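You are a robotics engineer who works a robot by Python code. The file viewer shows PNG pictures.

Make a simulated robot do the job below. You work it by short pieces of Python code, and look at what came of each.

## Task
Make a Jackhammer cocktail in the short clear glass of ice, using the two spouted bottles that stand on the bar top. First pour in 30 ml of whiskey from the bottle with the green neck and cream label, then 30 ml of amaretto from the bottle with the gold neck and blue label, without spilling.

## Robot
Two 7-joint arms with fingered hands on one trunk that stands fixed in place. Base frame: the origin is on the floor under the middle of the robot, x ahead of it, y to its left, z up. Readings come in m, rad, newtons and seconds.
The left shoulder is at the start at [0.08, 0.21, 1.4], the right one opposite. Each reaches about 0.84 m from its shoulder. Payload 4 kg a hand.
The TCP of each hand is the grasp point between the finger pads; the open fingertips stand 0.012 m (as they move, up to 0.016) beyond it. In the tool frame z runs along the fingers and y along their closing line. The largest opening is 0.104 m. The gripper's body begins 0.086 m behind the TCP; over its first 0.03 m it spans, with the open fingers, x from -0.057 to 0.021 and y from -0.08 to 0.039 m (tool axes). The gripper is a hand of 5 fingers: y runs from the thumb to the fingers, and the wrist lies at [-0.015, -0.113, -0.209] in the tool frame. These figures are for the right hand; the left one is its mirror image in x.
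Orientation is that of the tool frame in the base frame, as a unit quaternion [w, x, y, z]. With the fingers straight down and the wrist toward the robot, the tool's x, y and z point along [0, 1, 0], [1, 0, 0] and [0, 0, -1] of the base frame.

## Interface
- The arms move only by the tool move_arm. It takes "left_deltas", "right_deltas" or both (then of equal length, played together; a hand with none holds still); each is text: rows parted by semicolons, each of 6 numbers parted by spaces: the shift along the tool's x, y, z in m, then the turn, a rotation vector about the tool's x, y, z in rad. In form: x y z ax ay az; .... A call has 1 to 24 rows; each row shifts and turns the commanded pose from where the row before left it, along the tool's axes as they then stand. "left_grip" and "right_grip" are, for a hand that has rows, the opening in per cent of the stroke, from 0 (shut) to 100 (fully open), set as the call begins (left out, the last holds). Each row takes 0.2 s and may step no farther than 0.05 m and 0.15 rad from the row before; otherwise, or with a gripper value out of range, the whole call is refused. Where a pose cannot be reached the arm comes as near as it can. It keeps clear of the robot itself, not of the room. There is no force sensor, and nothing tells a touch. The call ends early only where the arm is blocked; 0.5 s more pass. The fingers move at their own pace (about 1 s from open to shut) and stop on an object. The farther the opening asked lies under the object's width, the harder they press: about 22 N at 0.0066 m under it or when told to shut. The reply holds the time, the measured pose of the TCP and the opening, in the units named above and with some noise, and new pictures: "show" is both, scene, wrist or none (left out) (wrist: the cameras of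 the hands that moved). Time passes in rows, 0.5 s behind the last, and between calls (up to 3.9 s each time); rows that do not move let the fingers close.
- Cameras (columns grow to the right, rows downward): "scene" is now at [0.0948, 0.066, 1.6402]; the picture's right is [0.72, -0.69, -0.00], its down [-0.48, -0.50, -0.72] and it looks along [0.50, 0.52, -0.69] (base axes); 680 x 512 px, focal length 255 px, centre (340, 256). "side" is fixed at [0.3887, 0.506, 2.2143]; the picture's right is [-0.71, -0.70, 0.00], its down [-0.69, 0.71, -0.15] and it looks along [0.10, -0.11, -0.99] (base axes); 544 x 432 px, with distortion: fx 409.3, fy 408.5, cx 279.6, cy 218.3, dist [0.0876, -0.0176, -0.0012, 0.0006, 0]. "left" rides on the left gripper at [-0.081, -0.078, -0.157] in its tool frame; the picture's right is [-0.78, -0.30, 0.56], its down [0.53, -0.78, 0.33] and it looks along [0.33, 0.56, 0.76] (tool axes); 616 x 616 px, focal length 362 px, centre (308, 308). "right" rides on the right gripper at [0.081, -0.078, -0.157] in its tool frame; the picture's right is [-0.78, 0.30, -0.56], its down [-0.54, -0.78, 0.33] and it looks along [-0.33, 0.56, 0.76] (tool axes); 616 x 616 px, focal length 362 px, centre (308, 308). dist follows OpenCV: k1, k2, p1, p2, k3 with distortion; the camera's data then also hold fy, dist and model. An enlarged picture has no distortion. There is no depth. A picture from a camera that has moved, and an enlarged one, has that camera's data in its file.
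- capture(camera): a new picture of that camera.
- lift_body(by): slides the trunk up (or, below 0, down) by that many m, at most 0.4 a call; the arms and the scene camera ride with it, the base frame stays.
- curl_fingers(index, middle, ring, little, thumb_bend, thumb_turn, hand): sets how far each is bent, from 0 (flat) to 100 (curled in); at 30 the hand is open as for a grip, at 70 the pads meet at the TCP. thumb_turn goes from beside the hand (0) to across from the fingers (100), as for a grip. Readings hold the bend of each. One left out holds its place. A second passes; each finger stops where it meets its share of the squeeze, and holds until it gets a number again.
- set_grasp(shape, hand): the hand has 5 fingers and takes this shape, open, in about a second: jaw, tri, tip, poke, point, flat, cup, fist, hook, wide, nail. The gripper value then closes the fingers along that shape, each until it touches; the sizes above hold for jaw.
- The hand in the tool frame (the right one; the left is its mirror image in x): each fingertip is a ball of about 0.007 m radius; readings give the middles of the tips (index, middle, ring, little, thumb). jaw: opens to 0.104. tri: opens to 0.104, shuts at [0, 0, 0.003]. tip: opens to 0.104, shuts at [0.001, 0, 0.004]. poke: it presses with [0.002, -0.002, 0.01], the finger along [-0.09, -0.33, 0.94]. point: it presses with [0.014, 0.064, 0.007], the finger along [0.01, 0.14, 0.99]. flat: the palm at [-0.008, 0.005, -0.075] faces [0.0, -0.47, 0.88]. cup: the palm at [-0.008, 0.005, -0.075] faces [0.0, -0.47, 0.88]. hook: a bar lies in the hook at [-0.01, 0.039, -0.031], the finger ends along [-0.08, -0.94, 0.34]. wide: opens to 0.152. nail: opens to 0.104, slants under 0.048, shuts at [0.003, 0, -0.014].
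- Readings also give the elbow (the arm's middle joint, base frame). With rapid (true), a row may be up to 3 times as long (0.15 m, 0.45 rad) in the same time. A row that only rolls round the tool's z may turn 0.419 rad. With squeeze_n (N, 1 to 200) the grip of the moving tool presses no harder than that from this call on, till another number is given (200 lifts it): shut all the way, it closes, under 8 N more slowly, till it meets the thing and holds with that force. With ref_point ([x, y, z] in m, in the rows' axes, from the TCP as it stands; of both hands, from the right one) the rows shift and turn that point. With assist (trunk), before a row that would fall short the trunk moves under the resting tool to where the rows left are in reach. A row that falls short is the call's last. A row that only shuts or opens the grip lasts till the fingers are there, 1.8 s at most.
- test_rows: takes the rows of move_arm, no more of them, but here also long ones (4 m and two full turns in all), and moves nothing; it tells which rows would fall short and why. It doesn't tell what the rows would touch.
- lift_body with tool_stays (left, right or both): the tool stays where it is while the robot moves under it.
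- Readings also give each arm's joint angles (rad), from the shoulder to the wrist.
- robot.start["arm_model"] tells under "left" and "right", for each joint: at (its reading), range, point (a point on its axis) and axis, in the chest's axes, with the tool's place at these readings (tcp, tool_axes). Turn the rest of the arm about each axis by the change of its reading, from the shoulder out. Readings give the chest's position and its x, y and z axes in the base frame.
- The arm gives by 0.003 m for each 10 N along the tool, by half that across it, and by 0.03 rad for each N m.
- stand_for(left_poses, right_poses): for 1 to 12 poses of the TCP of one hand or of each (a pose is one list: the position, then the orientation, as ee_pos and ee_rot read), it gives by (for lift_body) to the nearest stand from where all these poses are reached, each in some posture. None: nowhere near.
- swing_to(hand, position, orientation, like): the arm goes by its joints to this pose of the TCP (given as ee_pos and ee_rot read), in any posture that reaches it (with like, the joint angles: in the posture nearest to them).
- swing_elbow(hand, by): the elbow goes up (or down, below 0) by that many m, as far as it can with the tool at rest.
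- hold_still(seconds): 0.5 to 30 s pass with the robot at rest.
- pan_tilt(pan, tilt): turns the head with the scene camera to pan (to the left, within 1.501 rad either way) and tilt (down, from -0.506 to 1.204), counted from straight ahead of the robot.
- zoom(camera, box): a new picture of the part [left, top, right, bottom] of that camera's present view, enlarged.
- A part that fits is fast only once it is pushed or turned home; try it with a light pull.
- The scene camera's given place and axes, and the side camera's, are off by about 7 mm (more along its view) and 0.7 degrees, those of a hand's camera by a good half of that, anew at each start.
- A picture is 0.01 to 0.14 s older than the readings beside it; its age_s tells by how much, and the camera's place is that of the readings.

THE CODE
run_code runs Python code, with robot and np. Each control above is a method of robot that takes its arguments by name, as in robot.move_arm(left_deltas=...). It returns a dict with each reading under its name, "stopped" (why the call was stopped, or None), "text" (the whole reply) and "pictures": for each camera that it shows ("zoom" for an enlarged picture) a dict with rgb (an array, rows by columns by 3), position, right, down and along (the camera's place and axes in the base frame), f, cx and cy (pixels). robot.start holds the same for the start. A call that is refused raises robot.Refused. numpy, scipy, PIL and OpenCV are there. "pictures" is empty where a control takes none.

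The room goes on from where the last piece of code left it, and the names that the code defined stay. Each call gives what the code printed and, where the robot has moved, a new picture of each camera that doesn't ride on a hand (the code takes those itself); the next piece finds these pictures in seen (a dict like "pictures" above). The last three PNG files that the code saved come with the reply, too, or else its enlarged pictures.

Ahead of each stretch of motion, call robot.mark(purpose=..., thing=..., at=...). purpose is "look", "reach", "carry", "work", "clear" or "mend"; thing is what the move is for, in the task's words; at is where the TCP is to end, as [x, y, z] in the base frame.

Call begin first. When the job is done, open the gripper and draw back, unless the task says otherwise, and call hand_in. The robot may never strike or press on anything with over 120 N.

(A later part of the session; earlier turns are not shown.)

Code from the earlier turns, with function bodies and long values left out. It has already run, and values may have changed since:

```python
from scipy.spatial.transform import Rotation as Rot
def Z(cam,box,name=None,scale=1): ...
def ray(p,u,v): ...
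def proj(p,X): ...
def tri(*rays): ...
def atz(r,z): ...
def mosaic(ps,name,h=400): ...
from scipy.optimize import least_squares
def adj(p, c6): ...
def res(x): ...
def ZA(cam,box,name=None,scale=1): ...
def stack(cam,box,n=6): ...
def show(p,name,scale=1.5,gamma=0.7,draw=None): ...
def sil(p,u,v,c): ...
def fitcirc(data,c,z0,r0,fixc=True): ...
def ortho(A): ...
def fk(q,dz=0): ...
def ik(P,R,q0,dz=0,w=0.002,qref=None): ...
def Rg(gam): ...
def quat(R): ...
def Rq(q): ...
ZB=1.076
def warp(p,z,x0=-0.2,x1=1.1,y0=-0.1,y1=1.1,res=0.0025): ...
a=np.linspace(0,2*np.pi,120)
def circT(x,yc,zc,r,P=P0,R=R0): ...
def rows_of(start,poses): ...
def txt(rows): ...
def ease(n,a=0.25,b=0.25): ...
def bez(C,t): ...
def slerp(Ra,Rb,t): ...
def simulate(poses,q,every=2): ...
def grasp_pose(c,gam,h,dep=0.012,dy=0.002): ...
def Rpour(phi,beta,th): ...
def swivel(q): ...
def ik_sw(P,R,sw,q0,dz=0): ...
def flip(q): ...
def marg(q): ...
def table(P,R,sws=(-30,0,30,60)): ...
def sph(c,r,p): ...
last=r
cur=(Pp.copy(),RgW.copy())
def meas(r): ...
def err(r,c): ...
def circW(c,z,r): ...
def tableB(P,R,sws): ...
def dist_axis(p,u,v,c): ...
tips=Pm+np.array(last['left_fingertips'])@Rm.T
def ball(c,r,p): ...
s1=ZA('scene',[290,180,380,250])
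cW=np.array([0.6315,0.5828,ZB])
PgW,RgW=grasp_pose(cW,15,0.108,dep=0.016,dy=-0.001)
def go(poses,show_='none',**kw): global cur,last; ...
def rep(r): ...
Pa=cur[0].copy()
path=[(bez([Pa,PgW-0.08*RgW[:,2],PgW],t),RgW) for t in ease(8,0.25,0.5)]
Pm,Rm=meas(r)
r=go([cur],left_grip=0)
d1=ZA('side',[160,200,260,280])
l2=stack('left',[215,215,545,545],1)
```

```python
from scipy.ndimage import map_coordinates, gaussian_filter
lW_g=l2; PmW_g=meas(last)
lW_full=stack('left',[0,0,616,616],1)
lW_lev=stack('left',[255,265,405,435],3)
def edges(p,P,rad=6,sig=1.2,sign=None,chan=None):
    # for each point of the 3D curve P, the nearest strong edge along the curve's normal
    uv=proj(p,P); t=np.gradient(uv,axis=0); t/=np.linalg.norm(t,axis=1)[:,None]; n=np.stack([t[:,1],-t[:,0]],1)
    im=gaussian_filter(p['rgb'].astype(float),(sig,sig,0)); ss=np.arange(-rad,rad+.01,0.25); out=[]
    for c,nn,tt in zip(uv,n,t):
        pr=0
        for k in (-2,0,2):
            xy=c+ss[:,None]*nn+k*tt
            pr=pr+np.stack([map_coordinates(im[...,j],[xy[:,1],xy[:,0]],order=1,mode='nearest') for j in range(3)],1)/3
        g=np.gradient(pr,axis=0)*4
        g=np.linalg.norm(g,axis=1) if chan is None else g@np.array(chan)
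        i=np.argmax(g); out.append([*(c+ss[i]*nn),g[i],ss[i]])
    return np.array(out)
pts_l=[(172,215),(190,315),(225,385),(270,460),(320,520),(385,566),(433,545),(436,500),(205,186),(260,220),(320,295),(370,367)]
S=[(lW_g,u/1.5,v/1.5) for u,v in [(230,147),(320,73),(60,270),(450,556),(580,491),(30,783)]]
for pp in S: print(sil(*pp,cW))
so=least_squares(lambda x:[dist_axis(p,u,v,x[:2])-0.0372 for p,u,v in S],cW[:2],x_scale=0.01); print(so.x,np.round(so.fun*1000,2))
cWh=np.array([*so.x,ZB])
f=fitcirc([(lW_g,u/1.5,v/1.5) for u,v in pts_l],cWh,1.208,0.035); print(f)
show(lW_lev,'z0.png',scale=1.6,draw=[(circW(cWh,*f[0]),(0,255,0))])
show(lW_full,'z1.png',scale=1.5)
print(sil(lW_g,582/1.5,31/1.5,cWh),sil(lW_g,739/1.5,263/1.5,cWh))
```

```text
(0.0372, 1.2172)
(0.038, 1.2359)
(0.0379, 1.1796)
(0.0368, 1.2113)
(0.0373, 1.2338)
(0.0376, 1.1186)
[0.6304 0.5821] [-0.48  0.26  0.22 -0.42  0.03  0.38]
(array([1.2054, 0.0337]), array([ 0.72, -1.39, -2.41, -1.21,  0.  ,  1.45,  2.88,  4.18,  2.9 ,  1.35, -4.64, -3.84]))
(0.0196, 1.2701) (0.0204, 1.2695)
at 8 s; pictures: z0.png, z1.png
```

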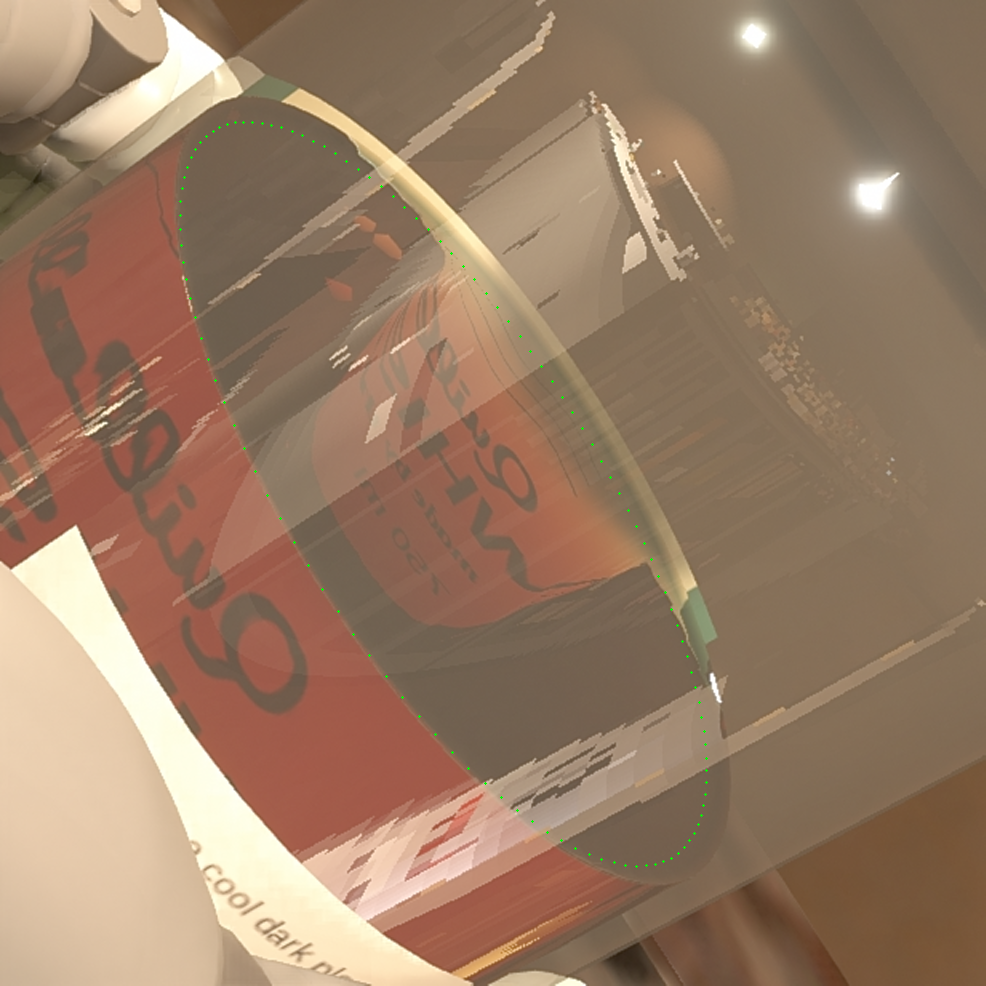

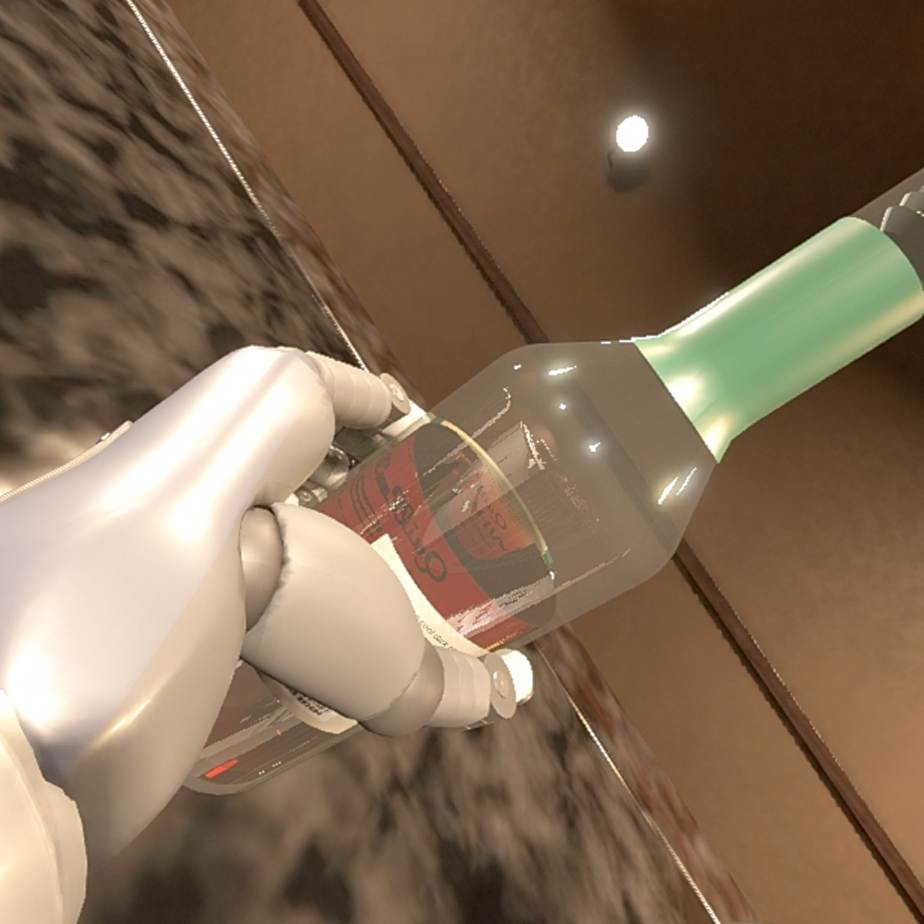

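```python
from scipy.spatial import cKDTree
def fit_level(p,pts,c,z0,r0,fixr=False):
    aa=np.linspace(0,2*np.pi,2000)
    def f(x):
        r_=r0 if fixr else x[1]
        P=np.stack([c[0]+r_*np.cos(aa),c[1]+r_*np.sin(aa),np.full_like(aa,x[0])],1); uv=proj(p,P)
        _,i=cKDTree(uv).query(pts); t=uv[(i+1)%2000]-uv[i-1]; t/=np.linalg.norm(t,axis=1)[:,None]
        d=pts-uv[i]; return d[:,0]*t[:,1]-d[:,1]*t[:,0]
    so=least_squares(f,[z0,r0],x_scale=0.001,diff_step=1e-5); return so.x,np.round(so.fun,1)
pts=np.array([(245,97),(290,101),(340,133),(183,150),(180,230),(222,395),(305,565),(400,695),(470,775),(600,872),(665,884),(715,840),(730,760),(700,655)])/1.6
f=fit_level(lW_lev,pts,cWh,1.206,0.0355); print(f)
show(lW_lev,'z0.png',scale=1.6,draw=[(circW(cWh,*f[0]),(0,255,0))])
# silhouettes of neck in the full picture
for u,v in [(512,351),(545,343),(600,342),(637,338),(665,333),(730,293),(848,218),(660,572),(685,535),(718,462),(730,440),(800,393),(920,320),(200,791)]: print(sil(lW_full,u/1.5,v/1.5,cWh))
```

```text
(array([1.2063, 0.0354]), array([-0.2, -3.9, -0.7,  2.9,  3.4,  0.5, -2. , -0.6, -1.7, -2. , -0.6,  2.5, -1.9,  2.8]))
(0.0368, 1.2419)
(0.0331, 1.2505)
(0.0244, 1.2625)
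(0.0195, 1.2709)
(0.0163, 1.2773)
(0.0153, 1.2952)
(0.0142, 1.3245)
(0.0373, 1.242)
(0.0321, 1.2525)
(0.02, 1.2696)
(0.0167, 1.2751)
(0.0155, 1.2945)
(0.0151, 1.3232)
(0.0298, 1.0444)
at 8 s; pictures: z0.png
```

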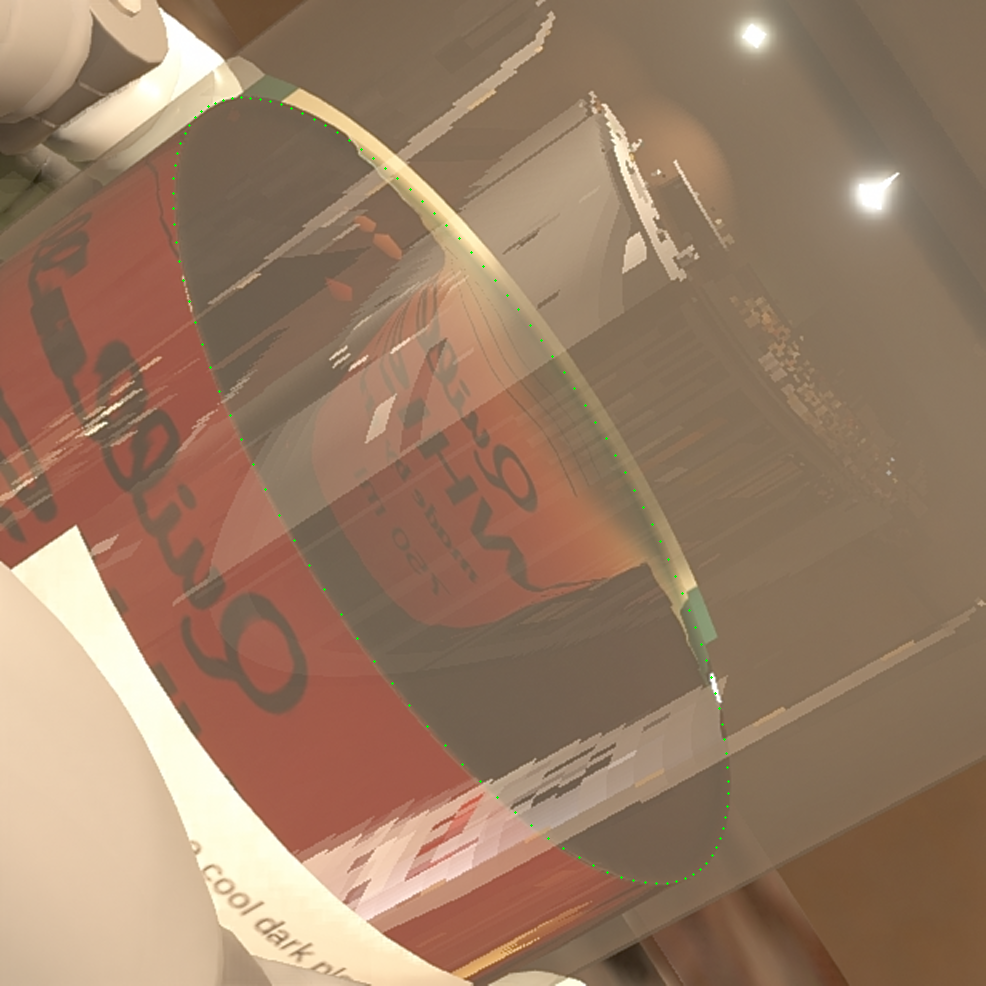

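```python
# bottle frames: origin at base centre, z up, same yaw as the base frame at the start
Pm,Rm=PmW_g
class B: pass
W=B(); W.c=cWh.copy(); W.c[2]=ZB-0.001
W.prof=np.array([(0.008,0.0354),(0.165,0.0354),(0.170,0.0342),(0.176,0.0305),(0.195,0.0178),(0.201,0.0145),(0.220,0.0133),(0.255,0.0122),(0.275,0.0122)])
W.outer=np.array([(0,0.0372),(0.166,0.0372),(0.195,0.02),(0.203,0.0165),(0.28,0.015)])
W.tip=np.array([-0.0085,0.0056,1.4032-ZB]); W.h0=1.2063-W.c[2]
W.Rt=Rm.T; W.Pt=Rm.T@(W.c-Pm)       # bottle in the tool frame
print('base in tool',W.Pt,'tip in tool',W.Pt+W.Rt@W.tip)
def vol(b,n,d):
    # volume (ml) below the plane n.x=d, n = up in the bottle's frame
    zs=np.arange(b.prof[0,0]+0.0001,b.prof[-1,0],0.0002); rr=np.interp(zs,*b.prof.T); h=np.hypot(n[0],n[1])+1e-9
    u=np.clip((d-n[2]*zs)/h/rr,-1,1)
    fr=np.clip((d-n[2]*zs)/0.0002+0.5,0,1) if h<0.002 else (np.pi-np.arccos(u)+u*np.sqrt(1-u*u))/np.pi
    return (np.pi*rr**2*fr).sum()*0.0002*1e6
from scipy.optimize import brentq
def plane(b,n,V): return brentq(lambda d:vol(b,n,d)-V,-0.4,0.4)
W.V0=vol(W,np.array([0,0,1.]),W.h0); print('V0',W.V0,'cap',vol(W,np.array([0,0,1.]),1))
def head(b,R,V):
    n=(R@b.Rt).T@[0,0,1.]; return plane(b,n,V)-n@b.tip
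W.phi,W.beta=152,128
for th in (75,80,82,84,86,88,90,95,100,105,110): print(th,[round(head(W,Rpour(W.phi,W.beta,th),W.V0-dv)*1000,1) for dv in (0,15,30)])
G=np.array([0.301,0.6625,1.1695]); cM=np.array([0.7247,0.449,ZB])
def bpts(b):
    aa=np.linspace(0,2*np.pi,24,endpoint=False); zs=np.arange(0,b.outer[-1,0]+1e-6,0.01)
    P=np.array([[r*np.cos(t),r*np.sin(t),z] for z,r in zip(zs,np.interp(zs,*b.outer.T)) for t in aa]+[b.tip,0.5*(b.tip+[0,0,0.28])])
    return b.Pt+P@b.Rt.T
hand=np.array([[x,y,z] for x in(-0.02,0.055) for y,z in[(0.046,0.008),(0.064,-0.012),(0.068,-0.04),(0.045,-0.085),(-0.05,0.005),(-0.062,-0.02),(-0.056,-0.055),(-0.0,-0.13),(-0.07,-0.1)]]+
  [np.array([0.015,-0.113,-0.209])+0.06*np.array(v) for v in [(1,0,0),(-1,0,0),(0,1,0),(0,-1,0),(0,0,1),(0,0,-1),(0.7,0.7,0),(0.7,0,-0.7),(0,0.7,-0.7)]]+
  [np.array([-0.085,-0.082,-0.165])+0.03*np.array(v) for v in [(-1,0,0),(0,1,0),(0,0,-1),(0,0,1)]])
def clear(b,poses,other,prof):
    out=[]
    for p,r in poses:
        Q=p+(np.vstack([bpts(b),hand]) if b is not None else hand)@r.T
        dz=Q[:,2].min()-ZB
        do=(np.linalg.norm(Q[:,:2]-other[:2],axis=1)-np.interp(Q[:,2]-ZB,*prof.T)).min()
        dg=np.hypot(np.maximum(np.linalg.norm(Q[:,:2]-G[:2],axis=1)-0.0426,0),np.maximum(Q[:,2]-G[2],0)).min()
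        out.append((dz,do,dg))
    return np.array(out)
profM=np.array([(0,0.039),(0.117,0.039),(0.2,0.02),(0.28,0.015),(0.335,0.013)])
def tipz(th): return np.interp(th,[55,63,70,78,85,92,100,120],[0.145,0.115,0.088,0.056,0.032,0.020,0.017,0.017])
def pour_pose(b,th,back=0.018,side=0.0,dz=0):
    f=np.radians(b.phi); R=Rpour(b.phi,b.beta,th)
    tip=G+np.array([-back*np.cos(f)-side*np.sin(f),-back*np.sin(f)+side*np.cos(f),tipz(th)+dz])
    return tip-R@(b.Pt+b.Rt@b.tip),R
ths=[63,70,78,85,92,100]
print(np.c_[ths,clear(W,[pour_pose(W,t) for t in ths],cM,profM)])
def smooth(x): x=np.clip(x,0,1); return x*x*(3-2*x)
def carry_path(b,Pg,gam,Pe,th_e,n,mid,t0=0.15):
    out=[]
    for t in ease(n,0.2,0.2):
        u=np.clip((t-t0)/(1-t0),0,1); u=u*u/(2*0.2)/0.9 if u<0.2 else (u-0.1)/0.9
        g=gam+(b.phi-b.beta-gam)*u; f=np.radians(b.phi)
        R=Rot.from_rotvec(np.array([-np.sin(f),np.cos(f),0])*np.radians(th_e*u)).as_matrix()@Rg(g)
        out.append((bez([Pg]+mid+[Pe],t),R))
    return out
Pe,Re=pour_pose(W,63,dz=0.01)
pathW=carry_path(W,PgW,15,Pe,63,17,[PgW+[0,0,0.075],Pe+[0.03,0,0.035]])
rw=rows_of(cur,pathW); print(np.linalg.norm(rw[:,:3],axis=1).max(),np.linalg.norm(rw[:,3:],axis=1).max())
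print(np.c_[[p for p,_ in pathW],clear(W,pathW,cM,profM)])
print(robot.test_rows(left_deltas=txt(rows_of(cur,pathW+[pour_pose(W,t) for t in (70,78,85,92,100,108)])))['text'])
```

```text
base in tool [ 0.1079 -0.0025 -0.0179] tip in tool [-0.2193  0.0074 -0.0244]
V0 485.4220201969577 cap 736.1949373598071
75 [np.float64(-36.5), np.float64(-37.8), np.float64(-39.2)]
80 [np.float64(-17.6), np.float64(-18.7), np.float64(-19.9)]
82 [np.float64(-10.1), np.float64(-11.2), np.float64(-12.3)]
84 [np.float64(-2.7), np.float64(-3.8), np.float64(-4.9)]
86 [np.float64(4.5), np.float64(3.5), np.float64(2.5)]
88 [np.float64(11.9), np.float64(10.8), np.float64(9.8)]
90 [np.float64(19.2), np.float64(18.2), np.float64(17.1)]
95 [np.float64(38.8), np.float64(37.6), np.float64(36.4)]
100 [np.float64(58.8), np.float64(57.6), np.float64(56.3)]
105 [np.float64(78.8), np.float64(77.5), np.float64(76.1)]
110 [np.float64(98.7), np.float64(97.2), np.float64(95.7)]
[[ 63.       0.0243   0.104    0.0864]
 [ 70.       0.0248   0.0936   0.0698]
 [ 78.       0.0248   0.0901   0.0466]
 [ 85.       0.0277   0.0923   0.032 ]
 [ 92.       0.044    0.0894   0.02  ]
 [100.       0.0746   0.0966   0.017 ]]
0.014334089719960768 0.10638989130289873
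[[0.6467 0.5879 1.1864 0.0023 0.0708 0.1965]
 [0.6461 0.5878 1.1932 0.0091 0.0711 0.1964]
 [0.6437 0.5875 1.2035 0.0193 0.0722 0.1958]
 [0.6379 0.5866 1.2152 0.031  0.0748 0.1943]
 [0.6296 0.5854 1.2245 0.0387 0.0772 0.1912]
 [0.6191 0.5838 1.2315 0.0425 0.079  0.189 ]
 [0.6071 0.5821 1.2364 0.0444 0.0813 0.1841]
 [0.5938 0.5803 1.2393 0.0456 0.0835 0.1745]
 [0.5799 0.5784 1.2403 0.0462 0.0833 0.1619]
 [0.5657 0.5766 1.2397 0.0466 0.0847 0.1497]
 [0.5517 0.5749 1.2375 0.0467 0.0873 0.1391]
 [0.5383 0.5733 1.2339 0.0468 0.091  0.1308]
 [0.5261 0.5721 1.229  0.0469 0.0949 0.1255]
 [0.5155 0.5713 1.223  0.0429 0.099  0.1234]
 [0.509  0.5709 1.2179 0.0381 0.1019 0.1092]
 [0.5056 0.5708 1.2147 0.0353 0.1035 0.0989]
 [0.5046 0.5708 1.2135 0.0343 0.104  0.0953]]
every row is in reach
left fingertips at the last pose, as now bent (base frame): [[0.517, 0.595, 1.246], [0.531, 0.587, 1.251], [0.546, 0.577, 1.253], [0.558, 0.562, 1.247], [0.481, 0.558, 1.306]]
at 8 s; pictures: scene, side
```

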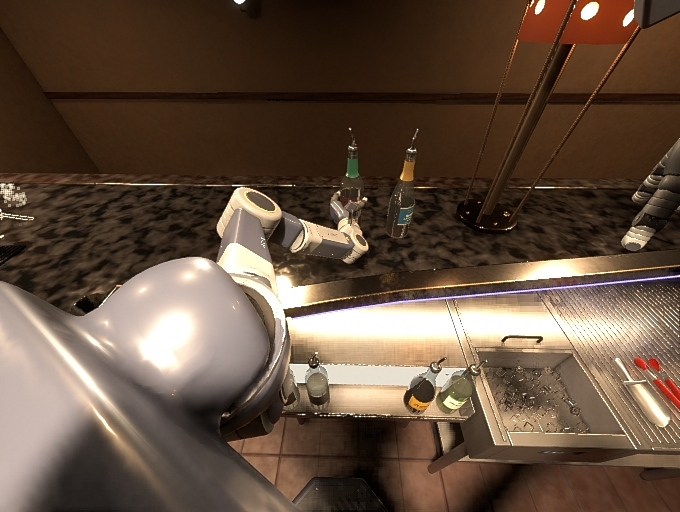

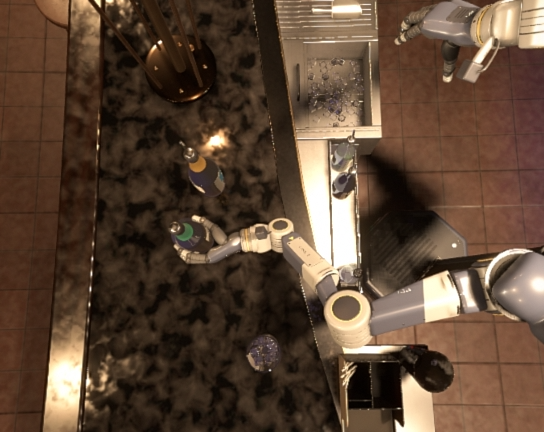

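```python
Pe,Re=pour_pose(W,63,dz=0.018)
pathW=carry_path(W,PgW,15,Pe,63,17,[PgW+[0,0,0.085],Pe+[0.03,0,0.035]])
robot.mark(purpose='carry',thing='whiskey bottle to the short glass of ice',at=[float(v) for v in Pe])
r=go(pathW); rep(r); print(r['left_fingertips'])
def bottle_world(b,r):
    Pm,Rm=meas(r); R=Rm@b.Rt
    return Pm+Rm@b.Pt,R
def state(b,r):
    c,R=bottle_world(b,r); ax=R[:,2]
    print('tilt',np.degrees(np.arccos(ax[2])).round(2),'az',np.degrees(np.arctan2(ax[1],ax[0])).round(1),'tip-G',c+R@b.tip-G)
state(W,r)
def ring(b,r,z,rad):
    c,R=bottle_world(b,r); return c+np.stack([rad*np.cos(a),rad*np.sin(a),np.full_like(a,z)],1)@R.T
def contour(b,r,V,n=None,d=None):
    c,R=bottle_world(b,r)
    if n is None: n=R.T@[0,0,1.]
    if d is None: d=plane(b,n,V)
    zs=np.arange(b.prof[0,0],b.prof[-1,0],0.002); rr=np.interp(zs,*b.prof.T); h=np.hypot(n[0],n[1]); e1=np.array([n[0],n[1],0])/h; e2=np.array([-e1[1],e1[0],0])
    u=(d-n[2]*zs)/h; ok=np.abs(u)<=rr; w=np.sqrt(np.maximum(rr**2-u**2,0))
    Q=[u[ok,None]*e1+sg*w[ok,None]*e2+zs[ok,None]*np.array([0,0,1.]) for sg in(1,-1)]
    return c+np.vstack(Q)@R.T
lW_r0=stack('left',[0,0,616,616],1)
show(lW_r0,'z0.png',draw=[(contour(W,r,W.V0),(0,255,0)),(ring(W,r,0.1945,0.02),(255,0,0)),(ring(W,r,0.166,0.0372),(255,0,0))])
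d1=ZA('side',[190,260,320,390]); c_,R_=bottle_world(W,r)
show(d1,'z1.png',scale=1.8,draw=[(np.array([c_+R_@W.tip]),(255,0,0)),(circW(G,G[2],0.0426),(0,255,0))])
```

```text
t 12.8 stopped None pos [0.5054, 0.5706, 1.2228] err [ 0.0008 -0.0002  0.0013] [-0.0025  0.0072 -0.0018] w 0.0573 
 q [ 1.309  1.199 -1.991  1.543 -0.447 -1.484 -1.641] sw 91 el [0.1361, 0.4873, 1.2955] chest [0.0048, 0.0037, 1.3956] bend [47.0, 47.0, 46.0, 44.0, 51.0, 100.0]
[[-0.0051, 0.0374, 0.0032], [0.0114, 0.0371, 0.004], [0.027, 0.0383, 0.0007], [0.0424, 0.0425, -0.013], [-0.0002, -0.0369, 0.0032]]
tilt 62.99 az 151.4 tip-G [ 0.0174 -0.0081  0.1354]
at 13 s; pictures: scene, side, z0.png, z1.png
```

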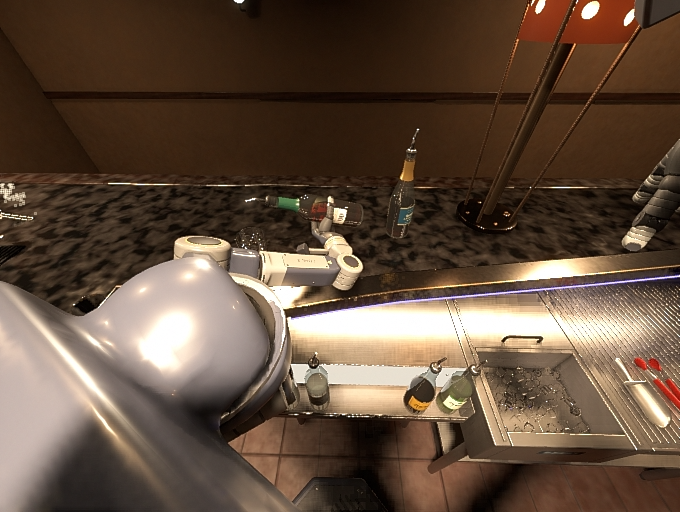

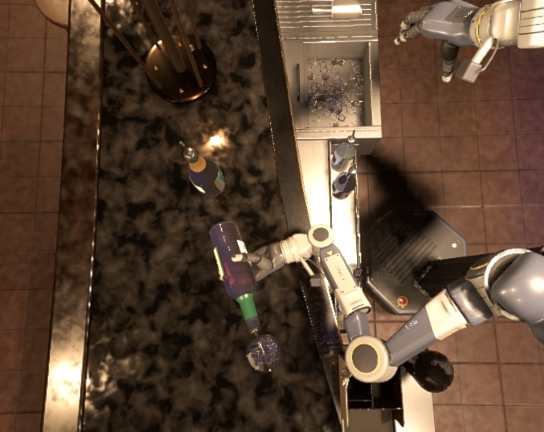

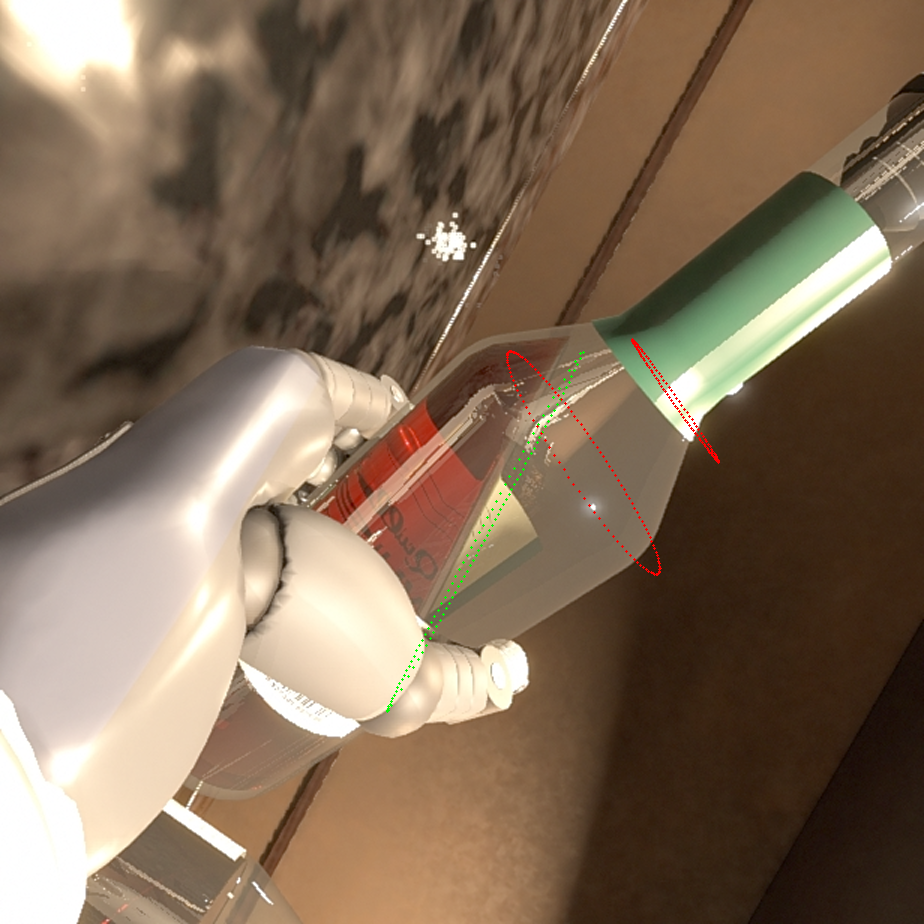

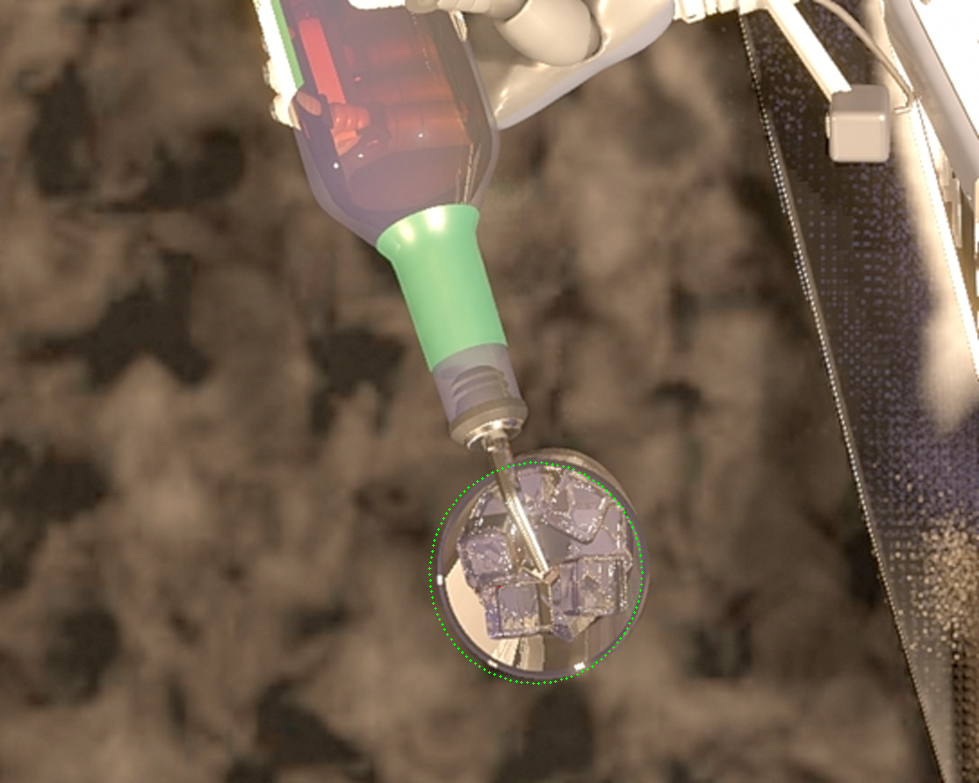

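```python
lW_r0z=stack('left',[250,190,490,430],2); show(lW_r0z,'z0.png',scale=1.6)
s1=stack('scene',[225,165,375,280],1); show(s1,'z1.png',scale=1.7)
d2=stack('side',[170,205,330,385],1); show(d2,'z2.png',scale=2.2)
r_r0=last
```

```text
at 13 s; pictures: z0.png, z1.png, z2.png
```

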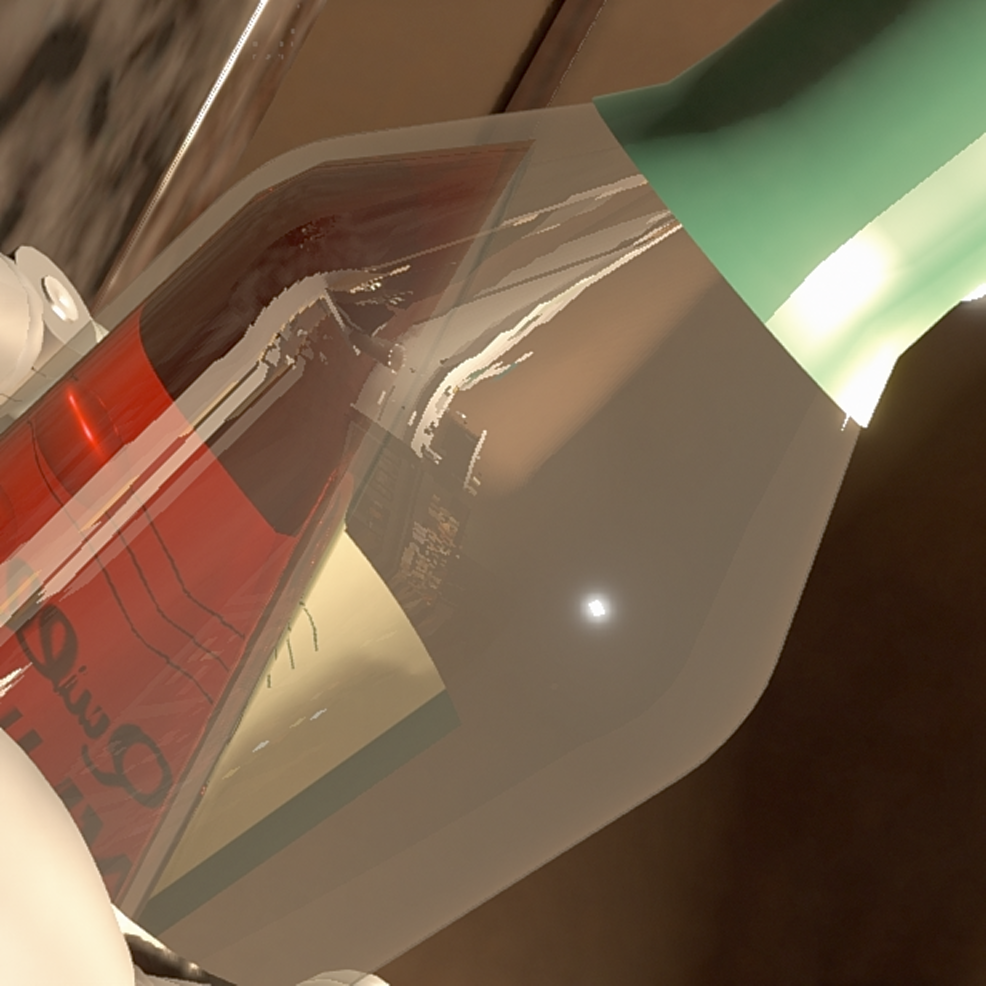

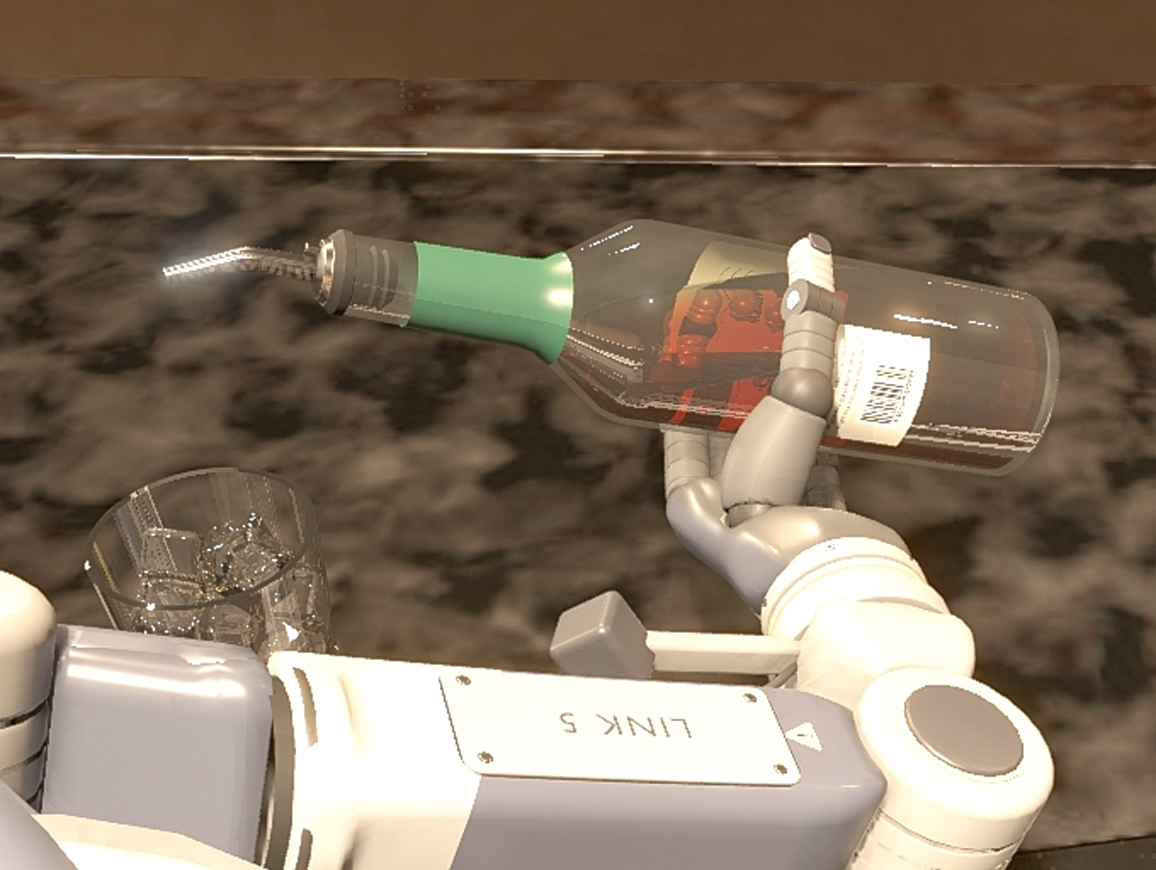

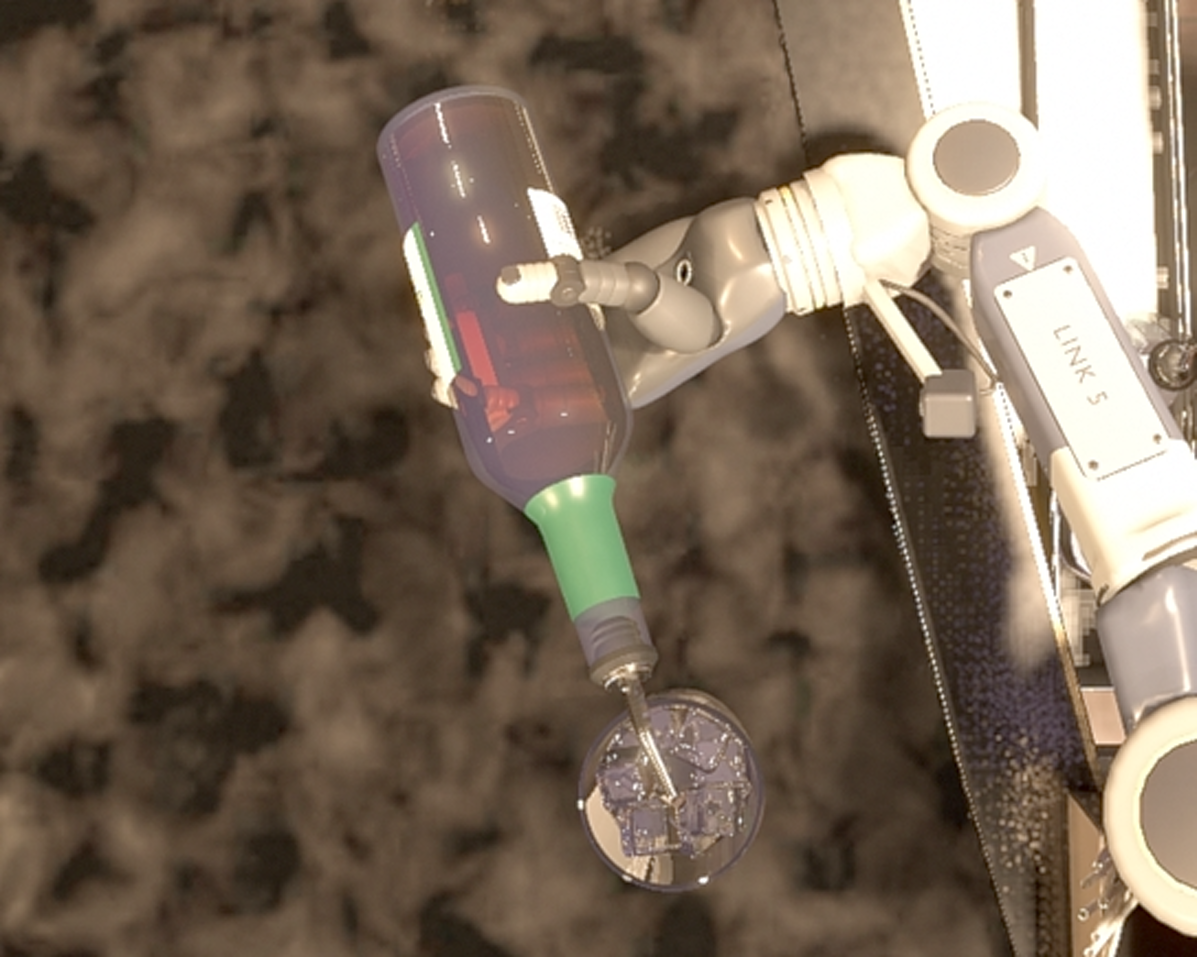

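```python
SHIFT={'d':np.array([0.0015,0.0034,0]),'s':np.array([0.0008,0.002,0]),'l':np.zeros(3)}
def sh(p,c):
    q=dict(p); q['position']=p['position']+SHIFT[c]; return q
W.outer=np.array([(0,0.033),(0.004,0.0372),(0.164,0.0372),(0.167,0.0368),(0.1765,0.0326),(0.1875,0.0244),(0.1953,0.0197),(0.2012,0.0165),(0.22,0.0154),(0.249,0.0147),(0.275,0.0147)])
def silres(b,c,R,p,u,v):
    o,d=ray(p,u,v); o=R.T@(o-c); d=R.T@d
    t0=-(o[:2]@d[:2])/(d[:2]@d[:2]); t=t0+np.linspace(-0.04,0.04,321); Q=o+t[:,None]*d
    return (np.hypot(Q[:,0],Q[:,1])-np.interp(Q[:,2],*b.outer.T)).min()
def ringres(c,R,p,u,v,z,rad):
    aa=np.linspace(0,2*np.pi,1440); Q=c+np.stack([rad*np.cos(aa),rad*np.sin(aa),np.full_like(aa,z)],1)@R.T
    o,d=ray(p,u,v); near=((Q-(c+R[:,2]*z))@d)<0.3*rad
    D=np.cross(Q-o,d); dist=np.linalg.norm(D,axis=1); dist[~near]=9; i=np.argmin(dist)
    tt=np.cross(R[:,2],Q[i]-c); nn=np.cross(tt,d); nn/=np.linalg.norm(nn); nn*=np.sign(nn@R[:,2]); return (Q[i]-o)@nn
def fit_pose(b,r,sils,rings,tipobs,wtip=1.0):
    c0,R0_=bottle_world(b,r); piv=c0+R0_[:,2]*0.15
    def pose(x):
        D=Rot.from_rotvec(x[3:]).as_matrix(); return piv+x[:3]+D@(c0-piv),D@R0_
    def f(x):
        c,R=pose(x); out=[w*silres(b,c,R,p,u,v) for p,u,v,w in sils]+[w*ringres(c,R,p,u,v,z,rad) for p,u,v,z,rad,w in rings]
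        for p,u,v in tipobs:
            o,d=ray(p,u,v); out+=list(wtip*np.cross(c+R@b.tip-o,d))
        out.append(0.01*(x[3:]@R0_[:,2]))
        return np.array(out)
    so=least_squares(f,np.zeros(6)+1e-4,x_scale=[1e-3]*3+[1e-2]*3,diff_step=None,jac='3-point')
    return pose(so.x),so
def L(p,sc,pts,w=1): return [(p,u/sc,v/sc,w) for u,v in pts]
s1s=sh(s1,'s'); d2s=sh(d2,'d')
silsH=L(lW_r0z,1.6,[(130,278),(200,215),(260,168),(400,131),(500,116),(590,103),(700,62),(770,3),(400,958),(550,864),(700,765),(790,622),(830,510),(930,324)])+L(lW_r0,1.5,[(720,247),(800,175),(800,334),(885,273),(310,763),(350,739)])
silsF=L(s1s,1.7,[(700,229),(900,268),(1010,290),(700,432),(900,461),(980,472),(420,242),(520,255),(410,325),(500,343)],0.4)+L(d2s,2.2,[(385,185),(400,240),(465,445),(533,125),(628,400),(548,545),(572,615),(620,520),(638,595)],0.4)
rings=[(lW_r0z,u/1.6,v/1.6,0.1953,0.0197,1) for u,v in [(640,170),(680,222),(767,325),(820,385)]]+[(lW_r0,u/1.5,v/1.5,0.249,0.0147,1) for u,v in [(850,197),(880,232)]]
tipo=[(s1s,165/1.7,272/1.7),(d2s,674/2.2,797/2.2)]
print('tip tri',tri(*[ray(*t) for t in tipo]),'rel G',tri(*[ray(*t) for t in tipo])[0]-G)
(c_,R_),so=fit_pose(W,r_r0,silsH+silsF,rings,tipo,0.5); print(so.x,np.round(so.fun*1000,1))
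print('tip',c_+R_@W.tip-G,'tilt',np.degrees(np.arccos(R_[2,2])),'az',np.degrees(np.arctan2(R_[1,2],R_[0,2])))
(cH,RH),so=fit_pose(W,r_r0,silsH,rings,[]); print(so.x,np.round(so.fun*1000,1))
print('hand only: tip',cH+RH@W.tip-G,'tilt',np.degrees(np.arccos(RH[2,2])),'az',np.degrees(np.arctan2(RH[1,2],RH[0,2])))
rimo=L(s1s,1.7,[(84,560),(230,467),(318,505),(170,609)])+L(d2s,2.2,[(579,800),(767,790),(673,695),(672,892)])
print('rim',fitcirc([t[:3] for t in rimo],G,G[2],0.0426,fixc=False))
```

```text
tip tri (array([0.3098, 0.6456, 1.2868]), [0.0003, 0.0003]) rel G [ 0.0088 -0.0169  0.1173]
[ 0.0008 -0.0004 -0.0068 -0.001  -0.0942  0.0511] [ 1.8  1.5  1.1  0.1  0.8  0.4  0.4  0.9  1.2  1.3  0.9 -0.1  0.4 -0.2 -1.3  0.  -0.6 -0.1 -0.2  0.2  0.8  0.7  0.5 -0.6 -0.3 -0.3  0.9  1.  -1.1 -0.9  0.2
  0.5 -0.   0.  -0.2 -0.   0.1  0.2 -0.5  0.5  0.5  0.4  0.5 -0.3 -0.4  0.9 -0.5 -0.2 -0.3 -0.2 -0.  -0.2]
tip [ 0.0084 -0.016   0.1145] tilt 67.84598605266409 az 155.4188513921249
[-0.0009 -0.0044 -0.0079 -0.0179 -0.0756  0.0401] [ 0.3  0.1 -0.1 -0.2  0.5  0.1  0.   0.5  0.6  0.6  0.3  0.3  0.6 -0.5 -1.5  0.  -1.  -0.5 -0.6 -0.2  0.2  0.2  0.   0.   0.2  0.1 -0. ]
hand only: tip [ 0.0086 -0.0172  0.115 ] tilt 67.31289022426625 az 154.20148375309472
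rim (array([1.1686, 0.0431, 0.301 , 0.6621]), array([ 0.64, -0.83,  0.3 , -0.85,  0.05, -0.03,  0.5 ,  0.22]))
at 13 s; pictures: none, as the robot has not moved
```

```python
def set_pose(b,r,c,R):
    Pm,Rm=meas(r); b.Rt=Rm.T@R; b.Pt=Rm.T@(c-Pm)
W.Rt0,W.Pt0=W.Rt.copy(),W.Pt.copy()
set_pose(W,r_r0,cH,RH)
print(W.Pt,Rot.from_matrix(W.Rt@W.Rt0.T).as_rotvec())
show(lW_r0z,'z0.png',scale=1.6,draw=[(contour(W,r_r0,W.V0),(0,255,0)),(contour(W,r_r0,W.V0-30),(0,255,255))])
lW_r0zz=stack('left',[270,320,380,430],3); show(lW_r0zz,'z1.png',scale=1.6)
# radial profile across the wall in the upright picture
for z in (1.198,1.19):
  for sg in (1,-1):
    o=lW_lev['position']; v=cWh[:2]-o[:2]; D=np.linalg.norm(v); v/=D; n=np.array([-v[1],v[0]])*sg
    rr=np.arange(0.032,0.0401,0.00025); out=[]
    for rad in rr:
        al=rad/D; Pq=cWh[:2]+rad*(n*np.sqrt(1-al*al)-v*al)
        uv=proj(lW_lev,np.array([[*Pq,zz] for zz in np.linspace(z-0.003,z+0.003,7)]))
        out.append(np.mean([map_coordinates(lW_lev['rgb'][...,j],[uv[:,1],uv[:,0]],order=1,mode='nearest').mean() for j in (1,)]))
    g=np.abs(np.gradient(out)); print(z,sg,[(round(r_*1000,2),int(x)) for r_,x in zip(rr,out)])
```

```text
[ 0.112  -0.0048 -0.0131] [-0.0006 -0.0813 -0.0321]
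1.198 1 [(np.float64(32.0), 62), (np.float64(32.25), 61), (np.float64(32.5), 61), (np.float64(32.75), 61), (np.float64(33.0), 60), (np.float64(33.25), 61), (np.float64(33.5), 61), (np.float64(33.75), 62), (np.float64(34.0), 62), (np.float64(34.25), 64), (np.float64(34.5), 65), (np.float64(34.75), 63), (np.float64(35.0), 61), (np.float64(35.25), 62), (np.float64(35.5), 109), (np.float64(35.75), 108), (np.float64(36.0), 109), (np.float64(36.25), 110), (np.float64(36.5), 108), (np.float64(36.75), 94), (np.float64(37.0), 97), (np.float64(37.25), 97), (np.float64(37.5), 104), (np.float64(37.75), 135), (np.float64(38.0), 139), (np.float64(38.25), 141), (np.float64(38.5), 145), (np.float64(38.75), 149), (np.float64(39.0), 151), (np.float64(39.25), 154), (np.float64(39.5), 156), (np.float64(39.75), 156), (np.float64(40.0), 156)]
1.198 -1 [(np.float64(32.0), 63), (np.float64(32.25), 60), (np.float64(32.5), 59), (np.float64(32.75), 60), (np.float64(33.0), 64), (np.float64(33.25), 56), (np.float64(33.5), 66), (np.float64(33.75), 63), (np.float64(34.0), 63), (np.float64(34.25), 57), (np.float64(34.5), 58), (np.float64(34.75), 59), (np.float64(35.0), 59), (np.float64(35.25), 56), (np.float64(35.5), 62), (np.float64(35.75), 69), (np.float64(36.0), 69), (np.float64(36.25), 69), (np.float64(36.5), 69), (np.float64(36.75), 69), (np.float64(37.0), 70), (np.float64(37.25), 72), (np.float64(37.5), 66), (np.float64(37.75), 56), (np.float64(38.0), 40), (np.float64(38.25), 42), (np.float64(38.5), 44), (np.float64(38.75), 66), (np.float64(39.0), 53), (np.float64(39.25), 50), (np.float64(39.5), 50), (np.float64(39.75), 53), (np.float64(40.0), 55)]
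1.19 1 [(np.float64(32.0), 60), (np.float64(32.25), 60), (np.float64(32.5), 59), (np.float64(32.75), 59), (np.float64(33.0), 59), (np.float64(33.25), 59), (np.float64(33.5), 59), (np.float64(33.75), 60), (np.float64(34.0), 60), (np.float64(34.25), 62), (np.float64(34.5), 62), (np.float64(34.75), 64), (np.float64(35.0), 66), (np.float64(35.25), 65), (np.float64(35.5), 68), (np.float64(35.75), 69), (np.float64(36.0), 69), (np.float64(36.25), 69), (np.float64(36.5), 70), (np.float64(36.75), 71), (np.float64(37.0), 73), (np.float64(37.25), 73), (np.float64(37.5), 59), (np.float64(37.75), 57), (np.float64(38.0), 56), (np.float64(38.25), 52), (np.float64(38.5), 47), (np.float64(38.75), 44), (np.float64(39.0), 46), (np.float64(39.25), 50), (np.float64(39.5), 55), (np.float64(39.75), 53), (np.float64(40.0), 53)]
1.19 -1 [(np.float64(32.0), 59), (np.float64(32.25), 60), (np.float64(32.5), 61), (np.float64(32.75), 64), (np.float64(33.0), 60), (np.float64(33.25), 55), (np.float64(33.5), 120), (np.float64(33.75), 114), (np.float64(34.0), 118), (np.float64(34.25), 102), (np.float64(34.5), 58), (np.float64(34.75), 57), (np.float64(35.0), 57), (np.float64(35.25), 61), (np.float64(35.5), 76), (np.float64(35.75), 109), (np.float64(36.0), 123), (np.float64(36.25), 138), (np.float64(36.5), 154), (np.float64(36.75), 158), (np.float64(37.0), 158), (np.float64(37.25), 169), (np.float64(37.5), 168), (np.float64(37.75), 173), (np.float64(38.0), 181), (np.float64(38.25), 180), (np.float64(38.5), 179), (np.float64(38.75), 180), (np.float64(39.0), 181), (np.float64(39.25), 188), (np.float64(39.5), 193), (np.float64(39.75), 195), (np.float64(40.0), 194)]
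at 13 s; pictures: z0.png, z1.png
```

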